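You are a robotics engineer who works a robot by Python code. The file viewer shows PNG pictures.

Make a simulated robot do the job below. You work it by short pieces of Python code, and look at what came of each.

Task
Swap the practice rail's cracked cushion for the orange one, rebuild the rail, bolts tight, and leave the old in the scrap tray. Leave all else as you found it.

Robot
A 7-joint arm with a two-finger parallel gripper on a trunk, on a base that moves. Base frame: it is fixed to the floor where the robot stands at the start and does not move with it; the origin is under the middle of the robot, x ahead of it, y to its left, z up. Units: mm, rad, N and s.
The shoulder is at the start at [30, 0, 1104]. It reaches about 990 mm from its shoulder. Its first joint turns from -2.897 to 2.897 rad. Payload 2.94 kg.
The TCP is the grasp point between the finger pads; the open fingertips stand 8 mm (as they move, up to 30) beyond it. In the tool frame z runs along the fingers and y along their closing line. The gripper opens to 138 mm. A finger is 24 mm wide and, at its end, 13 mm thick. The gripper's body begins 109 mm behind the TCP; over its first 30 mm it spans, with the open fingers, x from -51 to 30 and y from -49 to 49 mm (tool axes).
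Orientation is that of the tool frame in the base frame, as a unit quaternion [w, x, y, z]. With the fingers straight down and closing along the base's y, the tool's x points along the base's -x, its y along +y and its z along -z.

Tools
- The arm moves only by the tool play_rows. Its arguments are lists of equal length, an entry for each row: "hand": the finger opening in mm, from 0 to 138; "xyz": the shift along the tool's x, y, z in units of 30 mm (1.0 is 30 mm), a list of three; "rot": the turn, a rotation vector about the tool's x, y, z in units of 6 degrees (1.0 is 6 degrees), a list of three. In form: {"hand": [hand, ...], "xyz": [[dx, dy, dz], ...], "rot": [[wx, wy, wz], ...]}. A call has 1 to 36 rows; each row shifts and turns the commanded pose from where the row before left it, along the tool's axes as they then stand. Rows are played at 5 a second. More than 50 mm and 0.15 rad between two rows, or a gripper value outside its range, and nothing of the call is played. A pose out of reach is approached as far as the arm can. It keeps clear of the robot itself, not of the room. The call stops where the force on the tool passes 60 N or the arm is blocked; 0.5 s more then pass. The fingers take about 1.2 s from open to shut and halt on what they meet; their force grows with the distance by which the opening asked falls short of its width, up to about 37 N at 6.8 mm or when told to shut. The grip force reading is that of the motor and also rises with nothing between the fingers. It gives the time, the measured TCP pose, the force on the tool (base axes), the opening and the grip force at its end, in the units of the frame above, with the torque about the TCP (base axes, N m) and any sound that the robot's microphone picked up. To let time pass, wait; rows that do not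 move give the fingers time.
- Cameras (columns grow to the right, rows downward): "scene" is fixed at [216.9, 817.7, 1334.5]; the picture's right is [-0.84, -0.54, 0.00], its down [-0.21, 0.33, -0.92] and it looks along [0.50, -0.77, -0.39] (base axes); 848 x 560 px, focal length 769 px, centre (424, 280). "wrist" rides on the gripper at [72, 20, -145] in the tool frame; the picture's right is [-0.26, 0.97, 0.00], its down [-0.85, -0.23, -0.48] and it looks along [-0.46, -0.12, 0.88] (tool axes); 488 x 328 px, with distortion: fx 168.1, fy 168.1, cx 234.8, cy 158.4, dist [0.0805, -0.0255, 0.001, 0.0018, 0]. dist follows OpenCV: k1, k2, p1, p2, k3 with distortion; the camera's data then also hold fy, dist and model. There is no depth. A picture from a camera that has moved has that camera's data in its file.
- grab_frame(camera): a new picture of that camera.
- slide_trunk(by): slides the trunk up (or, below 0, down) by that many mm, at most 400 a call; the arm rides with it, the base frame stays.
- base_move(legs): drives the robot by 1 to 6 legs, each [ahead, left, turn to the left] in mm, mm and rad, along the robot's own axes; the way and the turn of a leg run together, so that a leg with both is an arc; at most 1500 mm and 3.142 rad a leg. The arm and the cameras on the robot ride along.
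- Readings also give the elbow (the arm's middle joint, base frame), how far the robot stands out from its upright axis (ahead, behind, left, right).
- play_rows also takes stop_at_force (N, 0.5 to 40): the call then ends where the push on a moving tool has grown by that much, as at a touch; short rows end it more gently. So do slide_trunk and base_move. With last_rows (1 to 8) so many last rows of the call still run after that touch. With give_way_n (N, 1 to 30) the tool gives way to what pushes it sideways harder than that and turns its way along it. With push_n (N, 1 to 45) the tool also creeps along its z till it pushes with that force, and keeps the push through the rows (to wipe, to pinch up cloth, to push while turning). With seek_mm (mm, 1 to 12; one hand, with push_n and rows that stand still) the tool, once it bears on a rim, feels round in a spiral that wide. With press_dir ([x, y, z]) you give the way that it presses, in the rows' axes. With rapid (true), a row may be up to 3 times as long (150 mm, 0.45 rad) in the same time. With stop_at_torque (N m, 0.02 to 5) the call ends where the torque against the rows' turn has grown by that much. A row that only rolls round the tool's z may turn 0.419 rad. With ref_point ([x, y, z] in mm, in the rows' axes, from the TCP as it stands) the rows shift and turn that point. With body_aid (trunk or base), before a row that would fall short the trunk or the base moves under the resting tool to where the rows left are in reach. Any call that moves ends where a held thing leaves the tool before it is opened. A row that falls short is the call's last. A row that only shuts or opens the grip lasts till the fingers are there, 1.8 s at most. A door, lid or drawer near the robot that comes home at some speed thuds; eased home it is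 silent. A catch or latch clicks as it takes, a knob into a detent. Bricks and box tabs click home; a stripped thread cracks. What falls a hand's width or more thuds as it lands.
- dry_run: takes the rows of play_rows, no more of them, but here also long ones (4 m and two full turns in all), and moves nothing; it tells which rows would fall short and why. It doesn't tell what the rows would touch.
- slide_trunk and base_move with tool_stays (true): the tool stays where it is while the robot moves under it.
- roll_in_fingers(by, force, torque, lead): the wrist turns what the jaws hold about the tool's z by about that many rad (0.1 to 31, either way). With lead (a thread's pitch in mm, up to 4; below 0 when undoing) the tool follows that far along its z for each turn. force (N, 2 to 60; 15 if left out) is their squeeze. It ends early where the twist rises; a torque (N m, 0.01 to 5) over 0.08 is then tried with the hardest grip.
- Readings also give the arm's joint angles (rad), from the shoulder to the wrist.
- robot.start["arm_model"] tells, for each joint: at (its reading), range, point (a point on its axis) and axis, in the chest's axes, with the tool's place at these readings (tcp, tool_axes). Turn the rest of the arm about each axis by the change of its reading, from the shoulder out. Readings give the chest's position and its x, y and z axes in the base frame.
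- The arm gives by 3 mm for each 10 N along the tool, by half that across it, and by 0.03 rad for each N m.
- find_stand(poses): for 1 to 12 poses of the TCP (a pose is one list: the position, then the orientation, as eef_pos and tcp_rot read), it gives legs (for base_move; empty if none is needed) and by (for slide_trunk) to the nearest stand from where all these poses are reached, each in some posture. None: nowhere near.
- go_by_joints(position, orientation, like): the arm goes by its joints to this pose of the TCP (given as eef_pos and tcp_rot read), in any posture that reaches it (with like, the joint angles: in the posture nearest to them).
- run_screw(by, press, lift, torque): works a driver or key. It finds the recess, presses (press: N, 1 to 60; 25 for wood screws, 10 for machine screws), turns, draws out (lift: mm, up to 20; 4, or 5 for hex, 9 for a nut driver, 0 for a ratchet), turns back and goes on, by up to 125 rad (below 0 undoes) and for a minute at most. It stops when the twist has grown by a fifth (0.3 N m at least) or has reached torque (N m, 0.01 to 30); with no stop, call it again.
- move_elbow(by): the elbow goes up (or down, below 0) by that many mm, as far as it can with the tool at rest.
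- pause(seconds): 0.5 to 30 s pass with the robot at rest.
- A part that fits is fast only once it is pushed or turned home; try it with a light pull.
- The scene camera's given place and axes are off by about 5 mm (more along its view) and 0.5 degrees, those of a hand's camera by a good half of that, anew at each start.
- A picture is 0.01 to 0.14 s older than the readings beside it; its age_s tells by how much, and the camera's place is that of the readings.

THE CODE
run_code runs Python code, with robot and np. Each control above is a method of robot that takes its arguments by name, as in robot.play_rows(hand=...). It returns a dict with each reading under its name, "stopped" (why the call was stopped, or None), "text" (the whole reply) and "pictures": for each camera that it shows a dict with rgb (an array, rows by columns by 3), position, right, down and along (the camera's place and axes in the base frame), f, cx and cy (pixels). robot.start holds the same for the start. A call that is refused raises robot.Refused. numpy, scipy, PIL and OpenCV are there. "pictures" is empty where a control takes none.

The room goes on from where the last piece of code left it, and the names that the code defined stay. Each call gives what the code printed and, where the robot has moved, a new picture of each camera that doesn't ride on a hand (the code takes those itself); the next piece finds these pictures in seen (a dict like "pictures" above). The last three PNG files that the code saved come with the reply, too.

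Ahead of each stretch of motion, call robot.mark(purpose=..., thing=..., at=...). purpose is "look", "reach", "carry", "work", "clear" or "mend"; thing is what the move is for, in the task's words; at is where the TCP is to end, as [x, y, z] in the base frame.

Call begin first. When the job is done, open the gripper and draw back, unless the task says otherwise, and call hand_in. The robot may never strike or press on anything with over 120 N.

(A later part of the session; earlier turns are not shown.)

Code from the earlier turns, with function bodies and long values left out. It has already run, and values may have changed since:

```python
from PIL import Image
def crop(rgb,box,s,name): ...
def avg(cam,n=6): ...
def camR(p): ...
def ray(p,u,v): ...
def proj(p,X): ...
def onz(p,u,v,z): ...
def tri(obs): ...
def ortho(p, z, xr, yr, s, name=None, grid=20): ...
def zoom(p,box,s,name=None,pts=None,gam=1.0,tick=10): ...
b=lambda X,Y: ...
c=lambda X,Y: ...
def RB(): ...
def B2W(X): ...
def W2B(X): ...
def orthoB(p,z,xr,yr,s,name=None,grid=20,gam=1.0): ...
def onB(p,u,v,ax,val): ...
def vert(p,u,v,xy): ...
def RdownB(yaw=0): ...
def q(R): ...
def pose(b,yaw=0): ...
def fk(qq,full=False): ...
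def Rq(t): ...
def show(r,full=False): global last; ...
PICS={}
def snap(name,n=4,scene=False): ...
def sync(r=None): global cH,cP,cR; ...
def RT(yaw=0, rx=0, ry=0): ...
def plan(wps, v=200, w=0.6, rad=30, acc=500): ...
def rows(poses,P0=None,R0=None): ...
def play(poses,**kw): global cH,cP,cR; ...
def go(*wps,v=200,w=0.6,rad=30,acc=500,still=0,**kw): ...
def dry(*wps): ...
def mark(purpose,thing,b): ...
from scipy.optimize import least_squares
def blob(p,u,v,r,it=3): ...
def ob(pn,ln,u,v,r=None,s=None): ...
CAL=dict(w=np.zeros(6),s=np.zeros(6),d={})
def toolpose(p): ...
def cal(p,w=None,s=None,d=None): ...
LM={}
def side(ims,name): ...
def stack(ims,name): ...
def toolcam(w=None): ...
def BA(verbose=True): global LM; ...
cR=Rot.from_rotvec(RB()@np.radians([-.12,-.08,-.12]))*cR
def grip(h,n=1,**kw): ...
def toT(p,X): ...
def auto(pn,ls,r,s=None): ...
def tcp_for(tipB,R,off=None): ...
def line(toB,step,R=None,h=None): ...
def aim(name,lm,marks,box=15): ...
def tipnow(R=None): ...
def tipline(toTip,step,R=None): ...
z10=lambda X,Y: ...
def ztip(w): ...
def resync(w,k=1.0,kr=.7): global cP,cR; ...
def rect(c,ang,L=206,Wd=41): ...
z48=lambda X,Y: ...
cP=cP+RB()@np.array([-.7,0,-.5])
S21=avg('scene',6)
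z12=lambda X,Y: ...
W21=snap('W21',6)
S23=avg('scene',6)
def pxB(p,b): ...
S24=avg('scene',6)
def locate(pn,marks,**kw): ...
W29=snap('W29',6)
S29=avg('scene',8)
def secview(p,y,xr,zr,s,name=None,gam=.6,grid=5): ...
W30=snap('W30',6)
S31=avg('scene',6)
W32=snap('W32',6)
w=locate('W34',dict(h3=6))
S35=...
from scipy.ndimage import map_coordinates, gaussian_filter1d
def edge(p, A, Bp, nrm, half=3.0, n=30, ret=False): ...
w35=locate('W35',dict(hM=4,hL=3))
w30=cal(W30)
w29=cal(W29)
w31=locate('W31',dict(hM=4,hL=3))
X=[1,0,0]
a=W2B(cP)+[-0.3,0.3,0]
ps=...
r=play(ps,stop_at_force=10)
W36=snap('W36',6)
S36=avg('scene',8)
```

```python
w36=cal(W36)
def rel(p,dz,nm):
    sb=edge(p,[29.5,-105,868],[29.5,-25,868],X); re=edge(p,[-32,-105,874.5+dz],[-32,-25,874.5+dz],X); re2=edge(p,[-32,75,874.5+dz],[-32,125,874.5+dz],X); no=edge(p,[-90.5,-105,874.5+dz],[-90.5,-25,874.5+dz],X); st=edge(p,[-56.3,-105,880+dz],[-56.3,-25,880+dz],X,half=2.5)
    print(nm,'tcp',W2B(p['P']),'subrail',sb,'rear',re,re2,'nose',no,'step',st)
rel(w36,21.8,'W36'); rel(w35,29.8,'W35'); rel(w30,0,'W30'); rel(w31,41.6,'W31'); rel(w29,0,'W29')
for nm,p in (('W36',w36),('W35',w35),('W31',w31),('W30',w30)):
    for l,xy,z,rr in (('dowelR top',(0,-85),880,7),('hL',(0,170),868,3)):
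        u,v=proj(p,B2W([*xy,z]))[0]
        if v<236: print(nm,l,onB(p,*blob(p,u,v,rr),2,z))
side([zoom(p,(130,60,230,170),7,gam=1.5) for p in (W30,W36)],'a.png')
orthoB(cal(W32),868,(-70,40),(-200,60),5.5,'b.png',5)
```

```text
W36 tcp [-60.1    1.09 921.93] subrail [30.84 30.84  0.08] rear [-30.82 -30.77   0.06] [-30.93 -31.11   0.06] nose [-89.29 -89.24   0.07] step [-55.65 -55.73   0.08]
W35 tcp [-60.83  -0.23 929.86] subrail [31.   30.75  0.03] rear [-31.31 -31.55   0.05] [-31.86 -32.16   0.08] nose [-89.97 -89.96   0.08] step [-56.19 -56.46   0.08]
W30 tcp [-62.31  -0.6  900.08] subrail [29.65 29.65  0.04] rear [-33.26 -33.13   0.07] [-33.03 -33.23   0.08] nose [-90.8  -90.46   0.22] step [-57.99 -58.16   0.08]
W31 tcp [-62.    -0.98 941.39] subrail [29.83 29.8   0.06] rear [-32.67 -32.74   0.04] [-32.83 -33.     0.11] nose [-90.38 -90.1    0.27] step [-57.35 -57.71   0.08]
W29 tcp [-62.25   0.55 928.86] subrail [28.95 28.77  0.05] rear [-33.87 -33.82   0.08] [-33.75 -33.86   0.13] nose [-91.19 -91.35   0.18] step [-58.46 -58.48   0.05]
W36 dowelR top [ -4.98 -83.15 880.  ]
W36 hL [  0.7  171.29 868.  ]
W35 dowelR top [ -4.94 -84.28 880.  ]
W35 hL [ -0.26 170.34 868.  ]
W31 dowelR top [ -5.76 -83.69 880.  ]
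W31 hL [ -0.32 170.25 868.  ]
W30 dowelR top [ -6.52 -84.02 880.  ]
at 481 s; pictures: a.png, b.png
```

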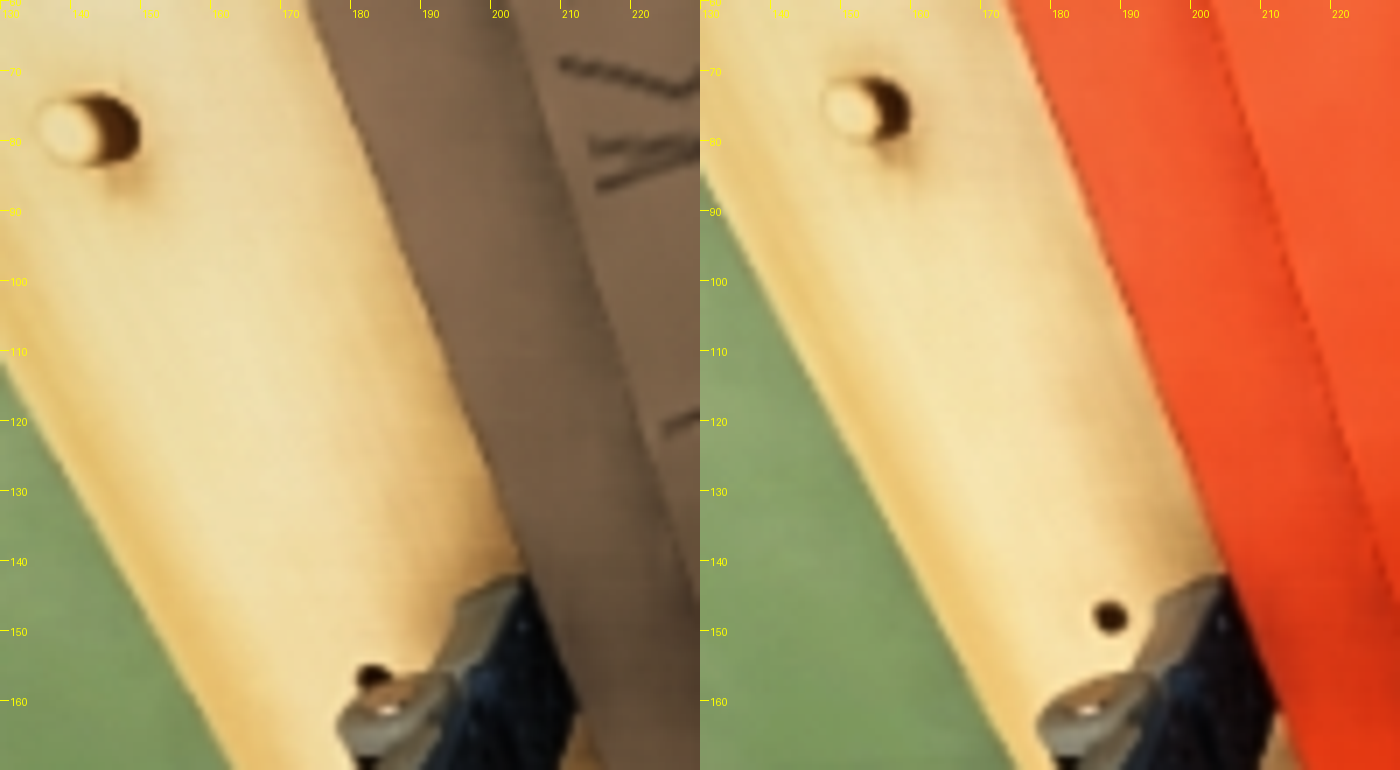

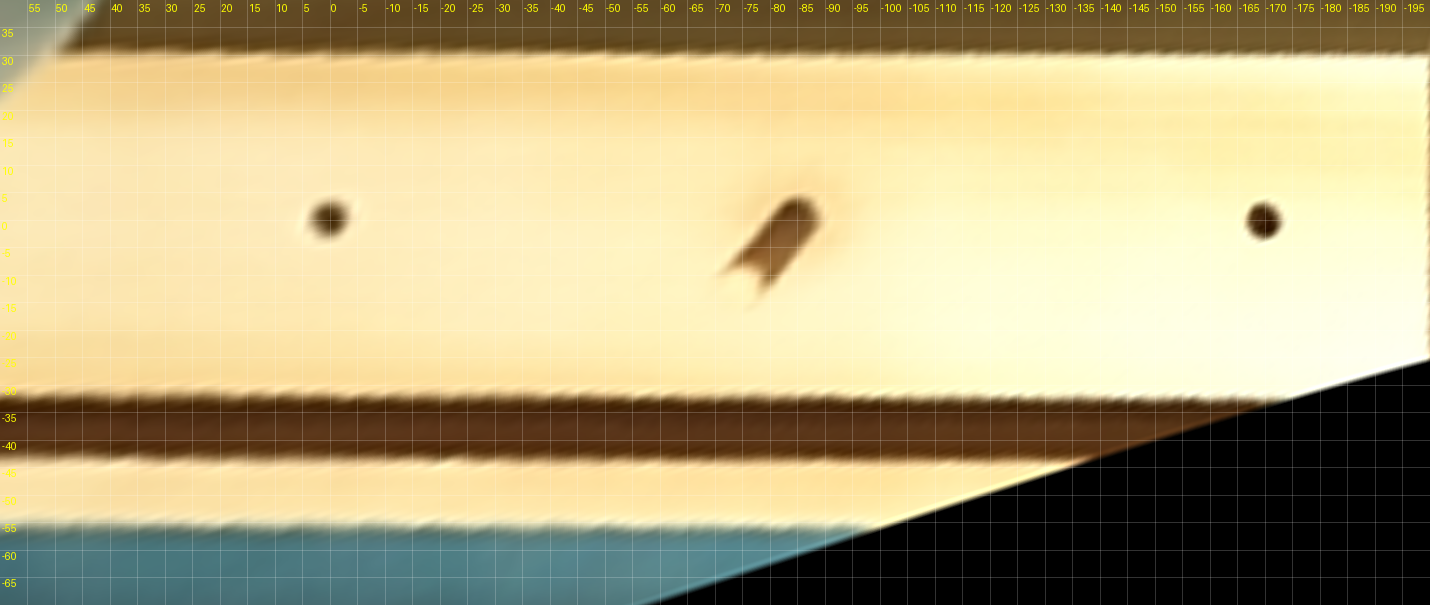

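```python
a=W2B(cP)
ps=[(B2W(a+d),cR,0) for d in ([-.7,0,.4],[-1.4,0,.4],[-1.4,0,-.6],[-1.4,0,-1.8],[-1.4,0,-3.3],[-1.4,0,-5],[-1.4,0,-6.7],[-1.4,0,-8])]
r=play(ps,stop_at_force=5)
W37=snap('W37',6); w37=cal(W37); rel(w37,W2B(w37['P'])[2]-900.1,'W37')
u,v=proj(w37,LM['hL'])[0]; print('hL',onB(w37,*blob(w37,u,v,3),2,868))
```

```text
t483.0 B [-61.88  -0.02 913.9 ] rot(deg) [ 0.11  0.15 90.13] F_B [-0.16 -0.16 -3.8 ] T_B [ 0.03 -0.    0.02] w 58.4 gf 36.1 stop None
    joints allow a turn about the tool's z of: [5.411, -2.618]
    cmd-meas [ 0.7   1.63 -0.7 ] [ 0.16  0.03 -0.  ]
W37 tcp [-61.8   -0.1  914.28] subrail [30.86 30.73  0.06] rear [-32.42 -32.46   0.05] [-32.66 -32.91   0.05] nose [-91.07 -90.85   0.09] step [-57.27 -57.47   0.07]
hL [ -0.07 170.56 868.  ]
at 483 s; pictures: scene
```

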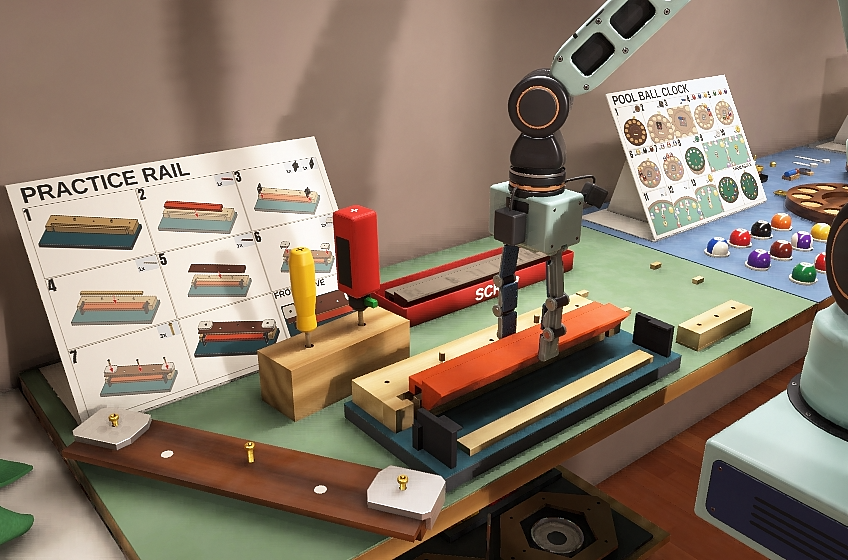

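```python
a=W2B(cP)+[0.45,0.3,0]
ps=[(B2W(a-[0,0,k]),cR,0) for k in (.5,1.5,2.5,3.5,4.5,5.7,7,8.5,10,11.3,12.5,13.5,14.5,15.5,16.5,17.5,18.5,19.5)]
r=play(ps,stop_at_force=10)
W38=snap('W38',6); S38=avg('scene',8); w38=cal(W38); rel(w38,0,'W38')
def hcat(ims):
    o=Image.new('RGB',(sum(i.width for i in ims),max(i.height for i in ims)));x=0
    for i in ims:o.paste(i,(x,0));x+=i.width
    return o
stack([hcat([secview(cal(S),yy,(-100,-20),(845,890),9,gam=.7) for S in (S29,S38)]) for yy in (165,-165)],'a.png')
```

```text
t487.1 B [-62.98   0.47 899.2 ] rot(deg) [ 0.11  0.15 90.13] F_B [ 0.5  -0.57 -1.  ] T_B [0.35 0.04 0.01] w 57.9 gf 36.5 stop stopped in row 18: the force on the tool changed by as much as was asked; the commanded pose now lies on the row's line, as far along as the tool got
    joints allow a turn about the tool's z of: [5.411, -2.618]
    stopped in row 18: the force on the tool changed by as much as was asked; the commanded pose now lies on the row's line, as far along as the tool got
W38 tcp [-62.38   0.03 899.52] subrail [29.99 29.94  0.04] rear [-33.18 -33.18   0.07] [-33.38 -33.49   0.07] nose [-91.61 -91.35   0.11] step [-57.99 -58.09   0.08]
at 487 s; pictures: scene, a.png
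```

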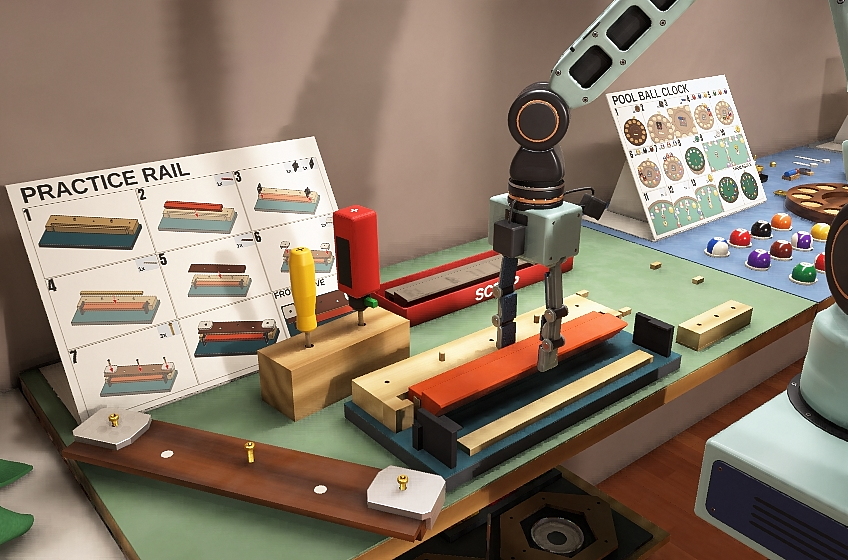

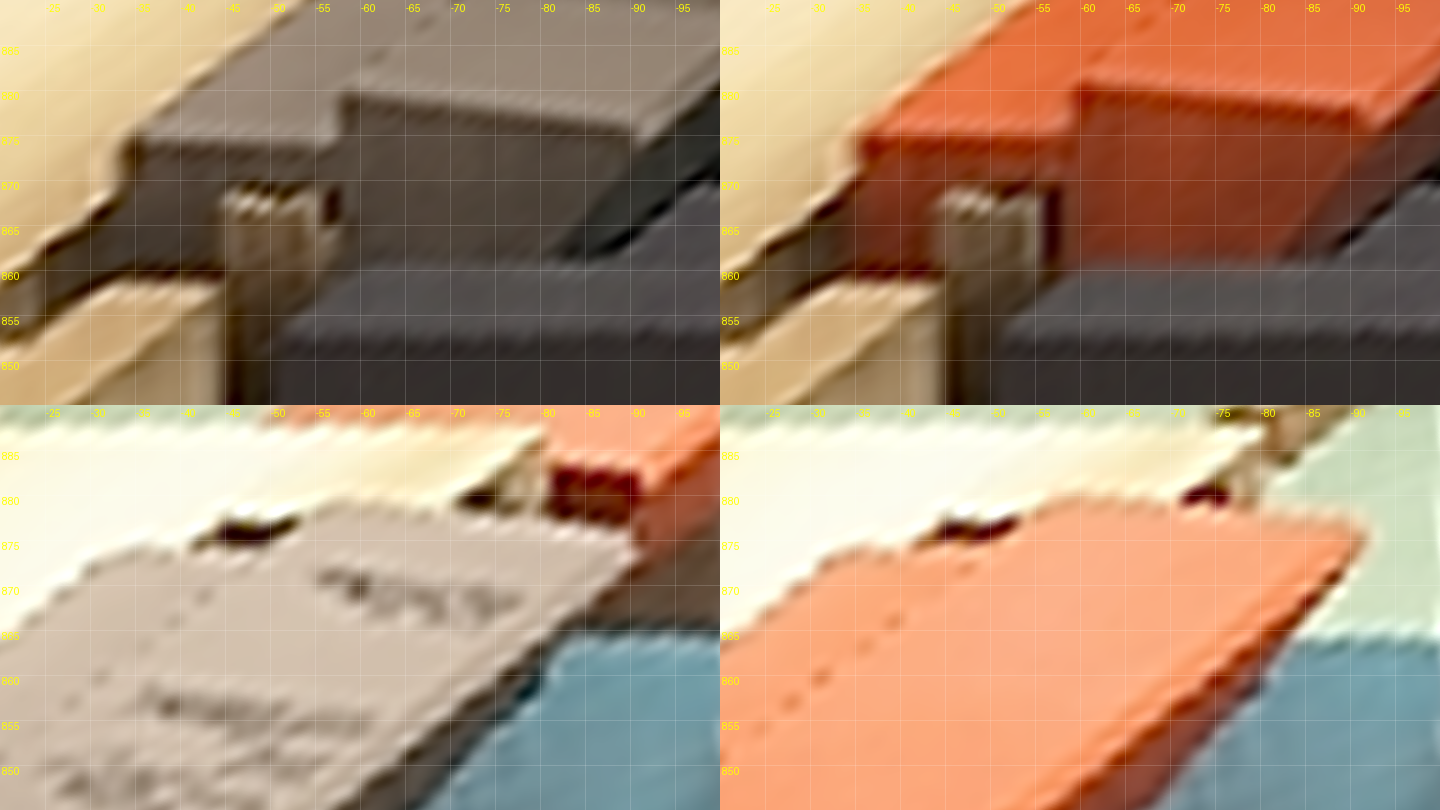

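```python
a=W2B(cP)
r=play([(B2W(a+[.1,.4,.2]),cR,0),(B2W(a+[.2,.8,.2]),cR,0),(B2W(a+[.2,.8,.2]),cR,0)])
mark('clear','orange cushion',a+[0,0,40])
r=play([(cP,cR,h) for h in (58,63,68,68)])
S39=avg('scene',8); W39=snap('W39',6); w39=cal(W39); rel(w39,0,'W39')
stack([hcat([secview(cal(S),yy,(-100,-20),(845,890),9,gam=.7) for S in (S29,S39)]) for yy in (165,-165)],'a.png')
```

```text
t487.8 B [-61.32   1.84 900.1 ] rot(deg) [ 0.11  0.15 89.97] F_B [ 0.5  -0.26 -3.2 ] T_B [-0.02  0.06  0.01] w 58.4 gf 36.9 stop None
    joints allow a turn about the tool's z of: [5.411, -2.618]
    cmd-meas [-1.46 -0.58 -0.7 ] [0.   0.   0.16]
t489.2 B [-61.23   1.88 900.1 ] rot(deg) [ 0.11  0.15 89.97] F_B [-0.28  0.54 -0.1 ] T_B [-0.04  0.01  0.02] w 68.5 gf 0.2 stop None
    mean force: [-0.26, 0.02, -0.57]
    joints allow a turn about the tool's z of: [5.411, -2.618]
    cmd-meas [-1.55 -0.61 -0.7 ] [0.   0.   0.16]
W39 tcp [-60.87   2.15 900.12] subrail [30.97 30.97  0.04] rear [-31.73 -31.65   0.06] [-31.8  -31.92   0.08] nose [-90.33 -90.24   0.1 ] step [-56.7  -56.74   0.08]
at 489 s; pictures: scene, a.png
```

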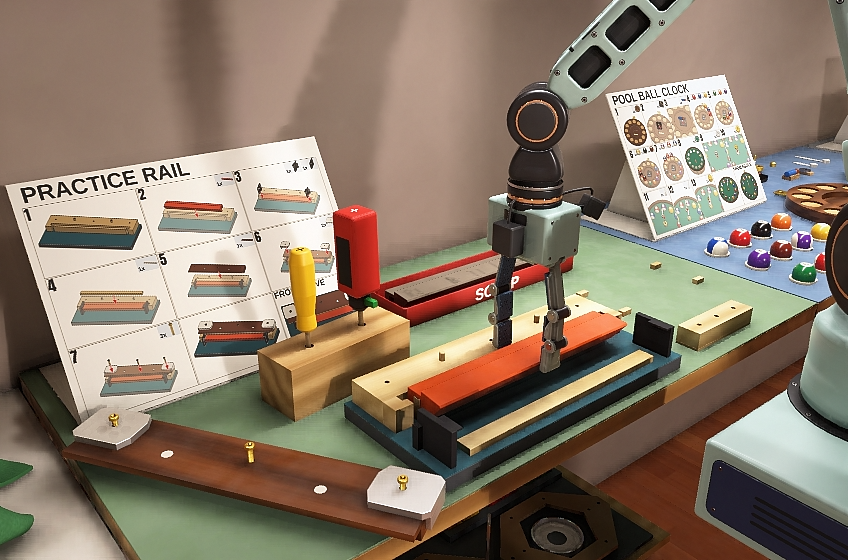

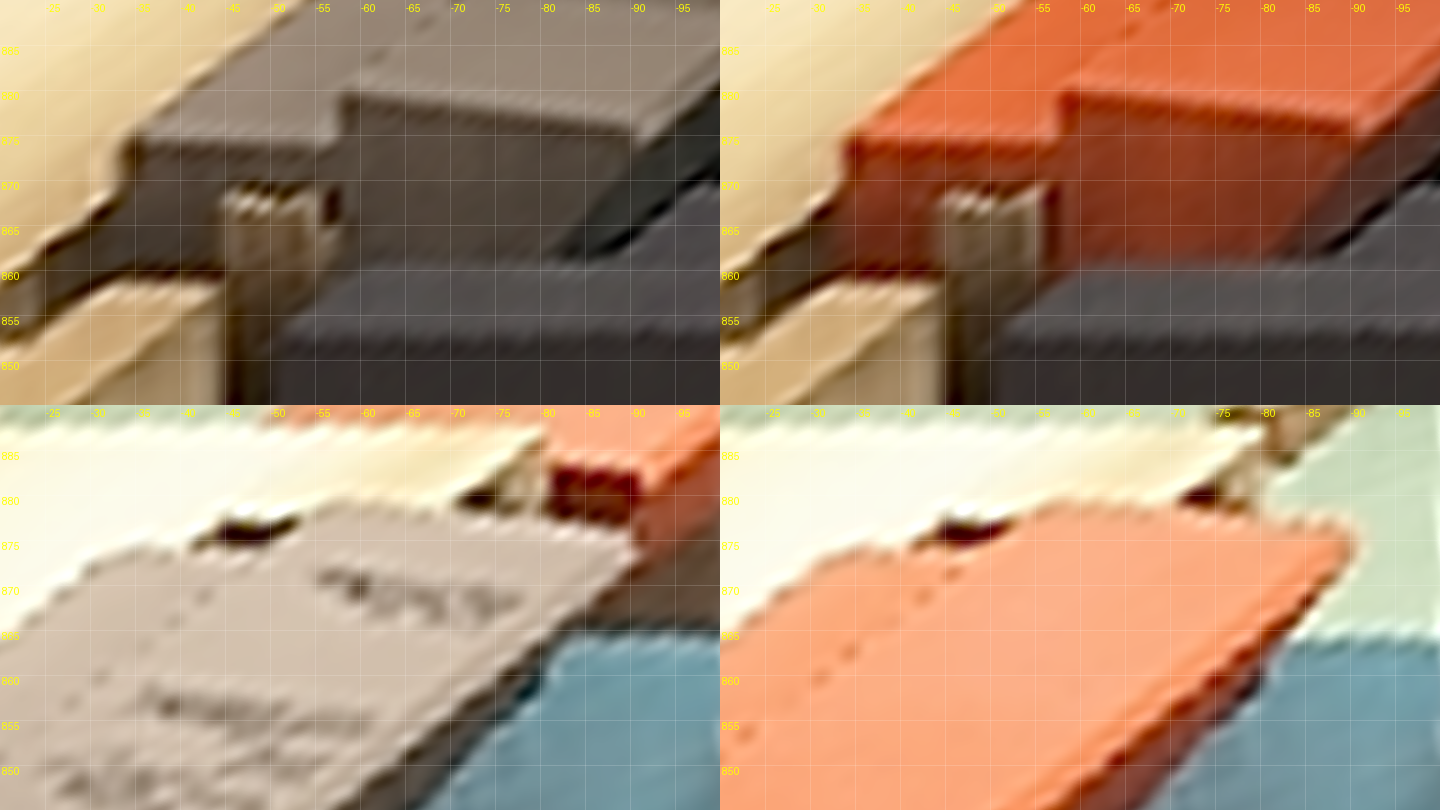

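```python
def _locate(pn,marks,sig=.25,verbose=True):
    p=PICS[pn]; p['name']=pn; CAL['d'].pop(pn,None); c0=cal(p); uv=[];Xs=[]
    for l,rr in marks.items():
        u,v=proj(c0,LM[l])[0]; uv.append(blob(p,u,v,rr)); Xs.append(LM[l])
    f=lambda d: np.r_[((proj(cal(p,d=d),Xs)-uv)/sig).ravel(),d[:3]/.8,d[3:]/.0008]
    sol=least_squares(f,np.zeros(6),x_scale=[1,1,1,.002,.002,.002],loss='soft_l1'); CAL['d'][pn]=sol.x; c1=cal(p)
    if verbose: print(pn,'tcp',W2B(c1['P']),'d',sol.x[:3]@RB(),np.degrees(sol.x[3:]),'res',np.linalg.norm(proj(c1,Xs)-uv,axis=1))
    return c1
mk=dict(hM=4.5,h1=5,h2=5,h3=5)
FR_TCP=W2B(locate('W26',mk)['P']); locate('W27',mk); FR_PARK=W2B(locate('W28',mk)['P'])
cP=B2W([-62.0,1.0,900.0]); a=W2B(cP)
mark('reach','right end piece',FR_PARK)
r=go(([a[0],a[1],940],RT(90),68),([FR_PARK[0]+3,FR_PARK[1]+10,948],RT(4),20),([FR_PARK[0],FR_PARK[1],925],RT(0),18),v=200,w=.72,rad=18,still=1)
W40=snap('W40',6); w=locate('W40',mk)
side([orthoB(cal(PICS[n]),883.1,(-160,-75),(-215,-165),10,None,5,gam=.6) for n in ('W28','W40')],'a.png')
```

```text
W26 tcp [ -44.15 -170.22  905.32] d [-0.28 -0.32 -0.89] [-0.01  0.   -0.01] res [0.07 0.1  0.07 0.13]
W27 tcp [ -42.54 -170.45  942.83] d [ 0.12  0.38 -0.03] [ 0.01 -0.   -0.01] res [0.08 0.05 0.07 0.01]
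W28 tcp [ -97.39 -190.4   905.33] d [-0.15  0.45 -0.32] [ 0.01 -0.   -0.01] res [0.05 0.05 0.12 0.07]
t492.7 B [ -97.33 -187.47  925.5 ] rot(deg) [0.08 0.24 0.  ] F_B [-0.35  0.1  -0.5 ] T_B [ 0.01 -0.04  0.02] w 18.4 gf 0.2 stop None
    joints allow a turn about the tool's z of: [3.491, -3.665]
    cmd-meas [-0.06 -2.93 -0.5 ] [-0.08 -0.24 -0.  ]
W40 tcp [ -97.99 -188.11  924.02] d [-0.34  0.25 -0.65] [ 0.01 -0.   -0.02] res [0.12 0.13 0.03 0.1 ]
at 493 s; pictures: scene, a.png
```

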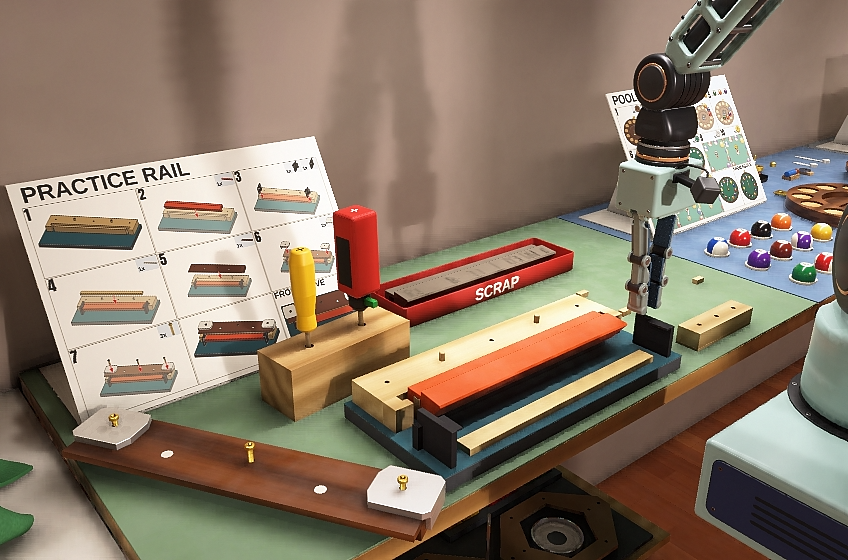

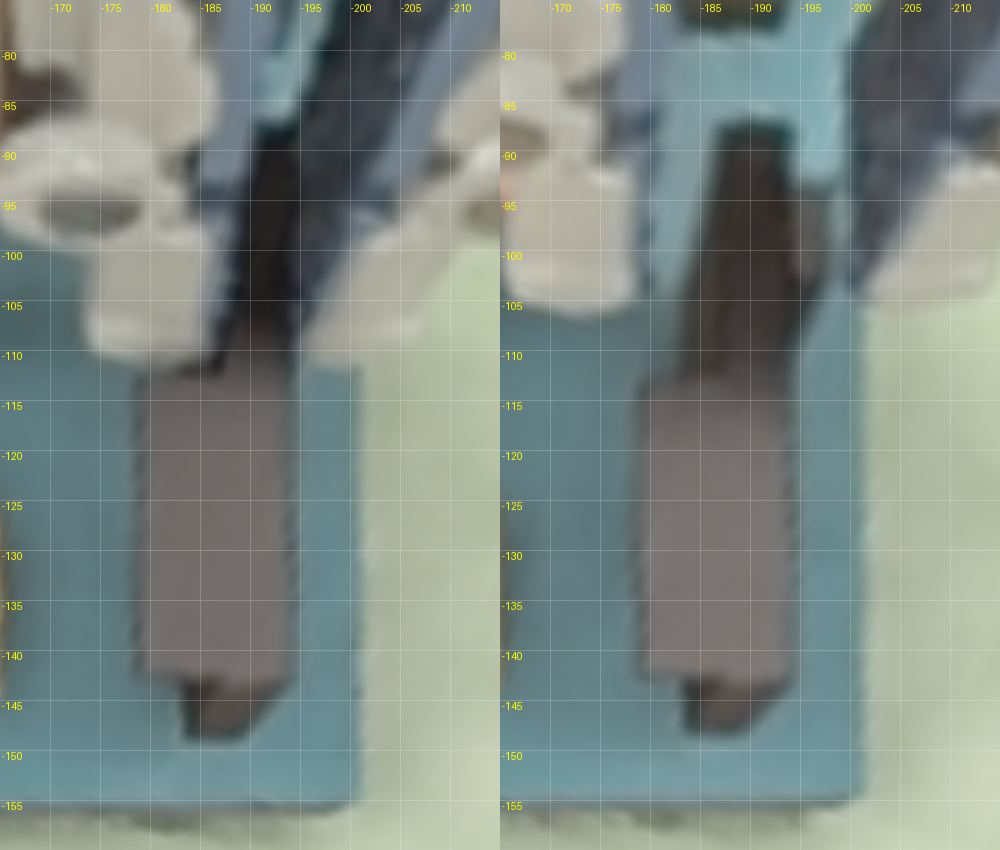

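```python
resync(w,1,.5)
r=go((FR_PARK,RT(0),17),v=50,still=1,stop_at_force=5)
r=grip(0,2)
W41=snap('W41',6); w=locate('W41',mk); OFF=W2B(w['P'])-FR_PARK; print('in-hand offset',OFF)
resync(w,1,.5); T=FR_TCP+OFF*[1,0,1]; a=W2B(cP)
mark('carry','right end piece into its slot',T)
r=go(([a[0],a[1],951],RT(0)),([T[0],T[1],952],),([T[0],T[1],945],),v=100,rad=14,still=2)
W42=snap('W42',8); w=locate('W42',mk); S42=avg('scene',6); print('target',T)
side([zoom(PICS[n],(205,90,255,160),10,gam=.6,tick=5) for n in ('W27','W42')],'a.png')
zoom(S42,(575,270,665,360),12,'b.png',gam=.7)
```

```text
t494.0 B [ -96.2  -191.94  905.  ] rot(deg) [ 0.38 -0.17  0.  ] F_B [ 0.19  0.38 -0.2 ] T_B [-0.02  0.   -0.02] w 17.3 gf 0.0 stop None
    joints allow a turn about the tool's z of: [4.363, -3.665]
    cmd-meas [-1.19  1.54  0.33] [-0.38  0.17 -0.  ]
t494.9 B [ -96.17 -192.03  904.9 ] rot(deg) [ 0.38 -0.17  0.  ] F_B [-0.28  0.22  0.3 ] T_B [-0.02 -0.01  0.  ] w 8.1 gf 36.2 stop None
    mean force: [0.18, 0.04, 0.0]
    joints allow a turn about the tool's z of: [4.363, -3.665]
    cmd-meas [-1.22  1.63  0.43] [-0.38  0.17 -0.  ]
W41 tcp [ -96.12 -191.76  905.65] d [-0.42  0.37  0.86] [ 0.01 -0.   -0.01] res [0.08 0.04 0.05 0.06]
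in-hand offset [ 1.27 -1.36  0.32]
t496.8 B [ -42.45 -170.63  943.5 ] rot(deg) [-0.04 -0.47  0.12] F_B [-0.22 -0.28  0.3 ] T_B [-0.   -0.02  0.01] w 8.1 gf 36.7 stop None
    mean force: [-0.03, -0.46, -0.41]
    joints allow a turn about the tool's z of: [3.316, -3.665]
    cmd-meas [-0.43  0.42  1.5 ] [ 0.04  0.47 -0.12]
W42 tcp [ -42.79 -170.    944.91] d [-0.66  0.72  1.07] [ 0.01  0.   -0.03] res [0.17 0.13 0.12 0.13]
target [ -42.88 -170.22  905.64]
at 497 s; pictures: scene, a.png, b.png
```

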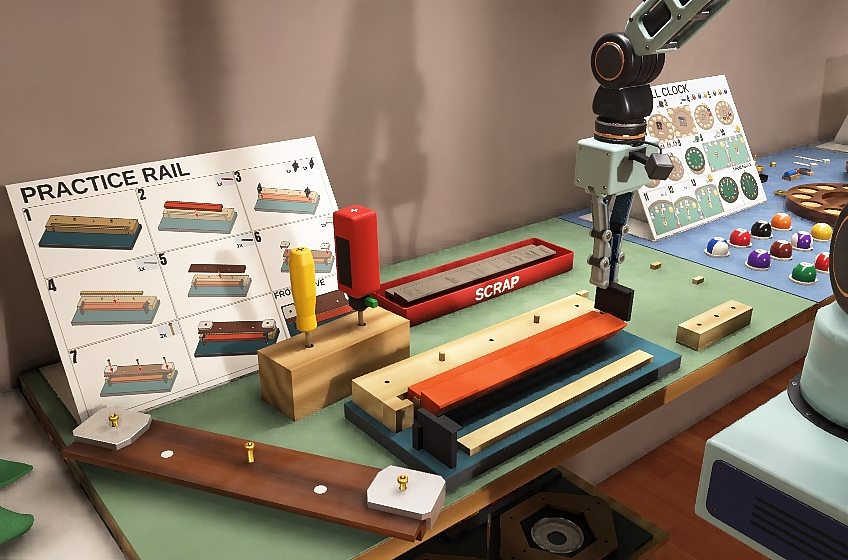

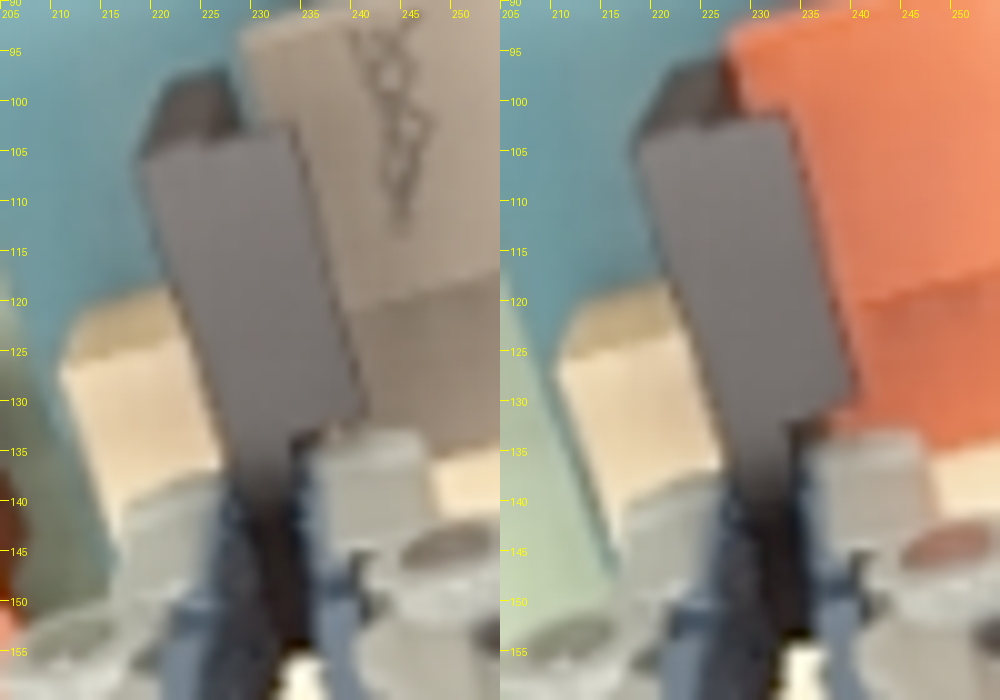

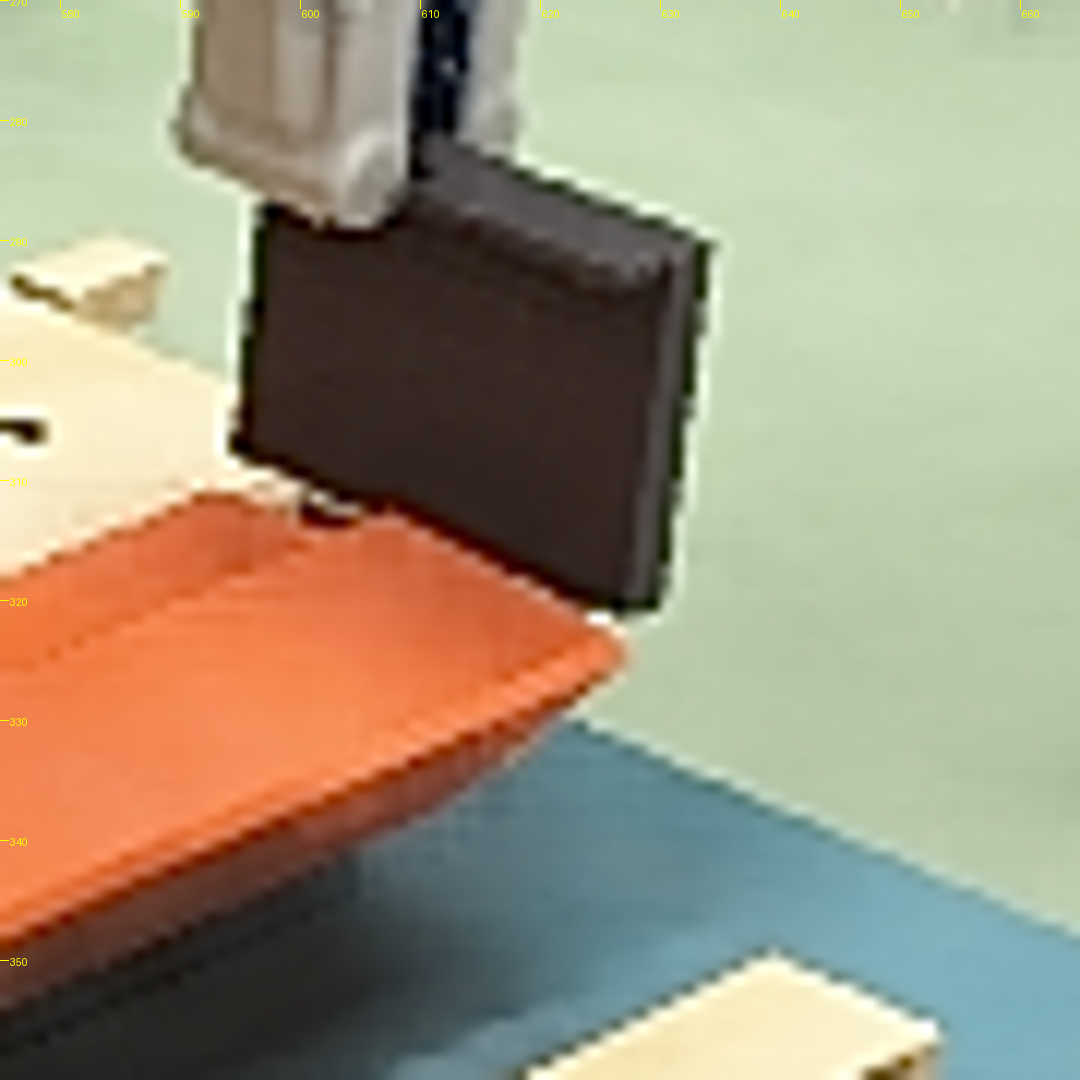

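```python
resync(w,1,.5); a=np.array([T[0],T[1]-.1,W2B(cP)[2]])
ks=[1.5,3,4.5,6,7.2,8.4,9.6,10.8,12,13.5,16,19,22,25,28,31,33.5,35.5,37,38,39,40,41,42,43]
r=play([(B2W(a-[0,0,k]),RT(0),0) for k in ks],stop_at_force=6)
W43=snap('W43',6); w=locate('W43',mk); S43=avg('scene',6)
side([zoom(S,(585,285,645,355),11,gam=.7) for S in (S21,S43)],'b.png')
```

```text
t502.4 B [ -43.46 -170.12  904.8 ] rot(deg) [-0.11 -0.02  0.12] F_B [0.98 0.53 1.  ] T_B [ 0.06 -0.03  0.  ] w 8.1 gf 37.0 stop stopped in row 25: the force on the tool changed by as much as was asked; the commanded pose now lies on the row's line, as far along as the tool got
    joints allow a turn about the tool's z of: [4.189, -3.665]
    stopped in row 25: the force on the tool changed by as much as was asked; the commanded pose now lies on the row's line, as far along as the tool got
W43 tcp [ -43.4  -170.46  905.28] d [0.15 0.5  0.5 ] [ 0. -0. -0.] res [0.05 0.06 0.09 0.05]
at 502 s; pictures: scene, b.png
```

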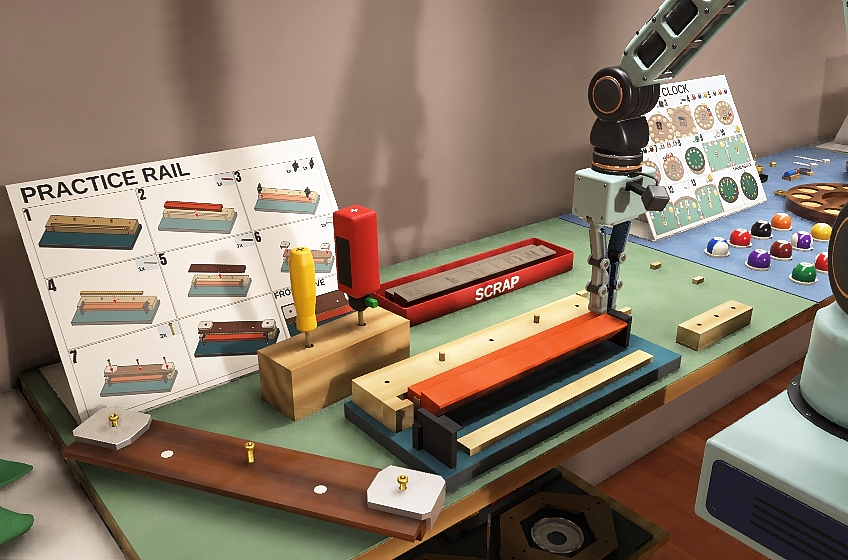

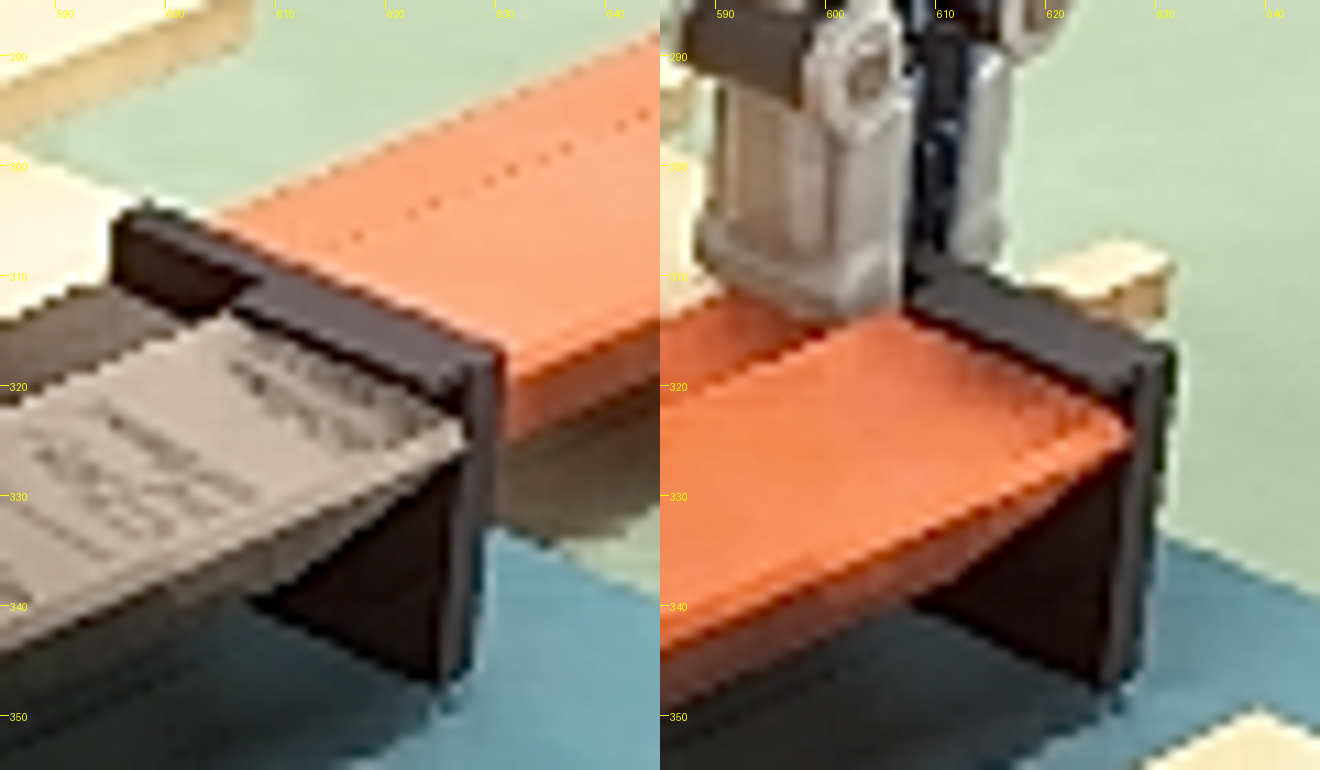

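```python
mkL=dict(hM=4.2,hR=3.3); 
# the parked rail's dots serve as landmarks on this side
w21=cal(W21); s_=cal(S23)
LM['pd1']=tri([(w21,*blob(W21,354,54.5,10)),(s_,*blob(S23,320.4,489.3,9))])[0]; LM['pd2']=tri([(w21,*blob(W21,419.3,152,8)),(s_,*blob(S23,167,454,9))])[0]
print(W2B(LM['pd1']),W2B(LM['pd2']))
mkL=dict(hM=4.2,hR=3.3,pd1=10,pd2=8)
FL_TCP=W2B(locate('W22',mkL)['P']); locate('W23',mkL); FL_PARK=W2B(locate('W24',mkL)['P'])
resync(w,1,.5)
mark('clear','right end piece',W2B(cP)+[0,0,30])
r=play([(cP,cR,h) for h in (9,14,17,17)]); a=W2B(cP)
mark('reach','left end piece',FL_PARK)
r=go(([a[0],a[1],942],RT(0),17),([FL_PARK[0]+2,FL_PARK[1]-15,945],RT(0),18),([FL_PARK[0],FL_PARK[1],925],RT(0),18),v=220,rad=18,still=1)
W44=snap('W44',6); w=locate('W44',mkL)
side([orthoB(cal(PICS[n]),883.1,(-160,-75),(165,215),10,None,5,gam=.6) for n in ('W24','W44')],'a.png')
```

```text
[-91.35 320.71 842.8 ] [ 61.15 415.84 842.8 ]
W22 tcp [-42.62 170.18 904.24] d [-0.18  0.58  0.16] [ 0.02 -0.01  0.01] res [0.05 0.07 0.04 0.1 ]
W23 tcp [-42.18 170.7  941.9 ] d [-0.23  0.04 -0.32] [ 0.01 -0.    0.04] res [0.11 0.22 0.14 0.05]
W24 tcp [-96.99 190.94 904.44] d [-0.39 -0.14  0.78] [-0. -0.  0.] res [0.09 0.06 0.12 0.07]
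t503.5 B [ -43.52 -170.56  908.  ] rot(deg) [-0.1  -0.13  0.12] F_B [-0.66  0.1  -0.9 ] T_B [0.01 0.03 0.01] w 17.3 gf 0.1 stop None
    mean force: [0.32, -0.06, -0.02]
    joints allow a turn about the tool's z of: [4.189, -3.665]
    cmd-meas [ 0.12  0.1  -2.72] [-0.03  0.12 -0.04]
t506.4 B [-96.63 190.02 926.7 ] rot(deg) [-0.04  0.23 -0.47] F_B [0.32 0.31 0.2 ] T_B [ 0.01  0.03 -0.03] w 17.3 gf 0.0 stop None
    joints allow a turn about the tool's z of: [3.316, -4.538]
    cmd-meas [-0.35  0.92 -1.7 ] [ 0.04 -0.23  0.47]
W44 tcp [-95.97 190.38 926.11] d [ 0.08  0.34 -0.42] [ 0.01 -0.   -0.  ] res [0.03 0.07 0.05 0.05]
at 506 s; pictures: scene, a.png
```

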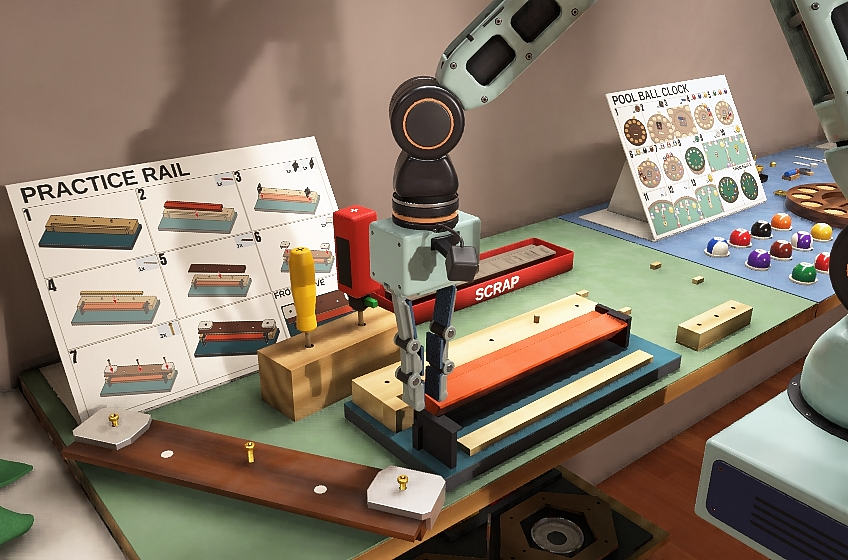

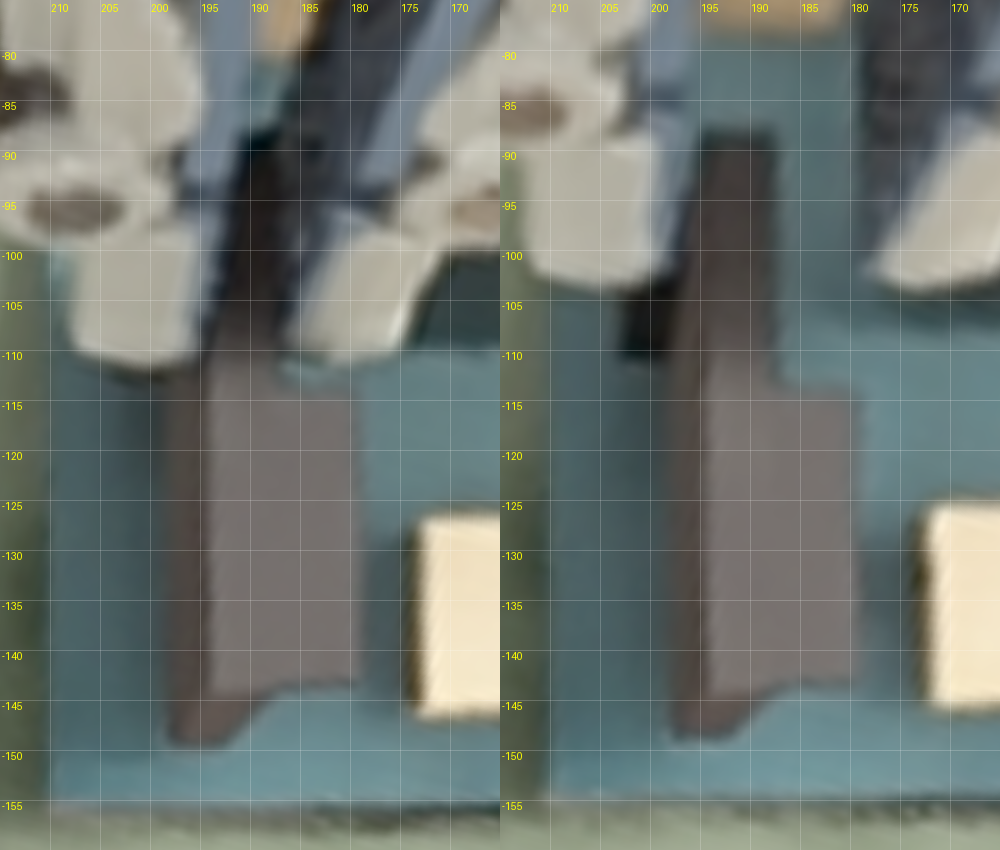

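```python
resync(w,1,.7)
r=go((FL_PARK,RT(0),16),v=50,still=1,stop_at_force=5)
r=grip(0,2)
W45=snap('W45',6); w=locate('W45',mkL); OFF=W2B(w['P'])-FL_PARK; print('in-hand offset',OFF)
resync(w,1,.5); T=FL_TCP+OFF*[1,0,1]; a=W2B(cP)
mark('carry','left end piece into its slot',T)
r=go(([a[0],a[1],951],RT(0)),([T[0],T[1]+.3,954],),([T[0],T[1]+.3,949],),v=100,rad=12,still=2)
W46=snap('W46',8); w=locate('W46',mkL); S46=avg('scene',6); print('target',T)
side([zoom(PICS[n],(205,90,265,160),10,gam=.6,tick=5) for n in ('W23','W46')],'a.png')
side([zoom(S,(385,335,455,430),10,gam=.6) for S in (S24,S46)],'b.png')
```

```text
t507.9 B [-95.5  190.07 905.  ] rot(deg) [ 0.08  0.24 -0.11] F_B [-0.19  0.25  0.2 ] T_B [-0.02 -0.01  0.  ] w 17.3 gf 0.0 stop None
    joints allow a turn about the tool's z of: [3.316, -4.538]
    cmd-meas [-1.49  0.86 -0.56] [-0.08 -0.24  0.11]
t508.8 B [-95.5  190.07 904.9 ] rot(deg) [ 0.08  0.24 -0.11] F_B [-0.32 -0.31 -0.3 ] T_B [-0.04 -0.01  0.  ] w 7.9 gf 36.4 stop None
    mean force: [-0.15, 0.24, 0.05]
    joints allow a turn about the tool's z of: [3.316, -4.538]
    cmd-meas [-1.49  0.86 -0.46] [-0.08 -0.24  0.11]
W45 tcp [-96.54 191.23 904.73] d [-0.55  0.89  0.52] [ 0.01 -0.01  0.02] res [0.09 0.12 0.16 0.1 ]
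in-hand offset [0.44 0.3  0.28]
t510.7 B [-41.45 171.21 950.3 ] rot(deg) [-0.17 -0.38  0.  ] F_B [-0.76 -0.25  0.8 ] T_B [0.02 0.01 0.01] w 7.9 gf 36.7 stop None
    mean force: [0.47, 0.28, -0.76]
    joints allow a turn about the tool's z of: [2.443, -4.363]
    cmd-meas [-0.72 -0.73 -1.3 ] [ 0.17  0.38 -0.  ]
W46 tcp [-42.73 171.16 948.6 ] d [-1.53 -0.23 -0.47] [0.   0.01 0.  ] res [0.09 0.09 0.06 0.08]
target [-42.17 170.18 904.52]
at 511 s; pictures: scene, a.png, b.png
```

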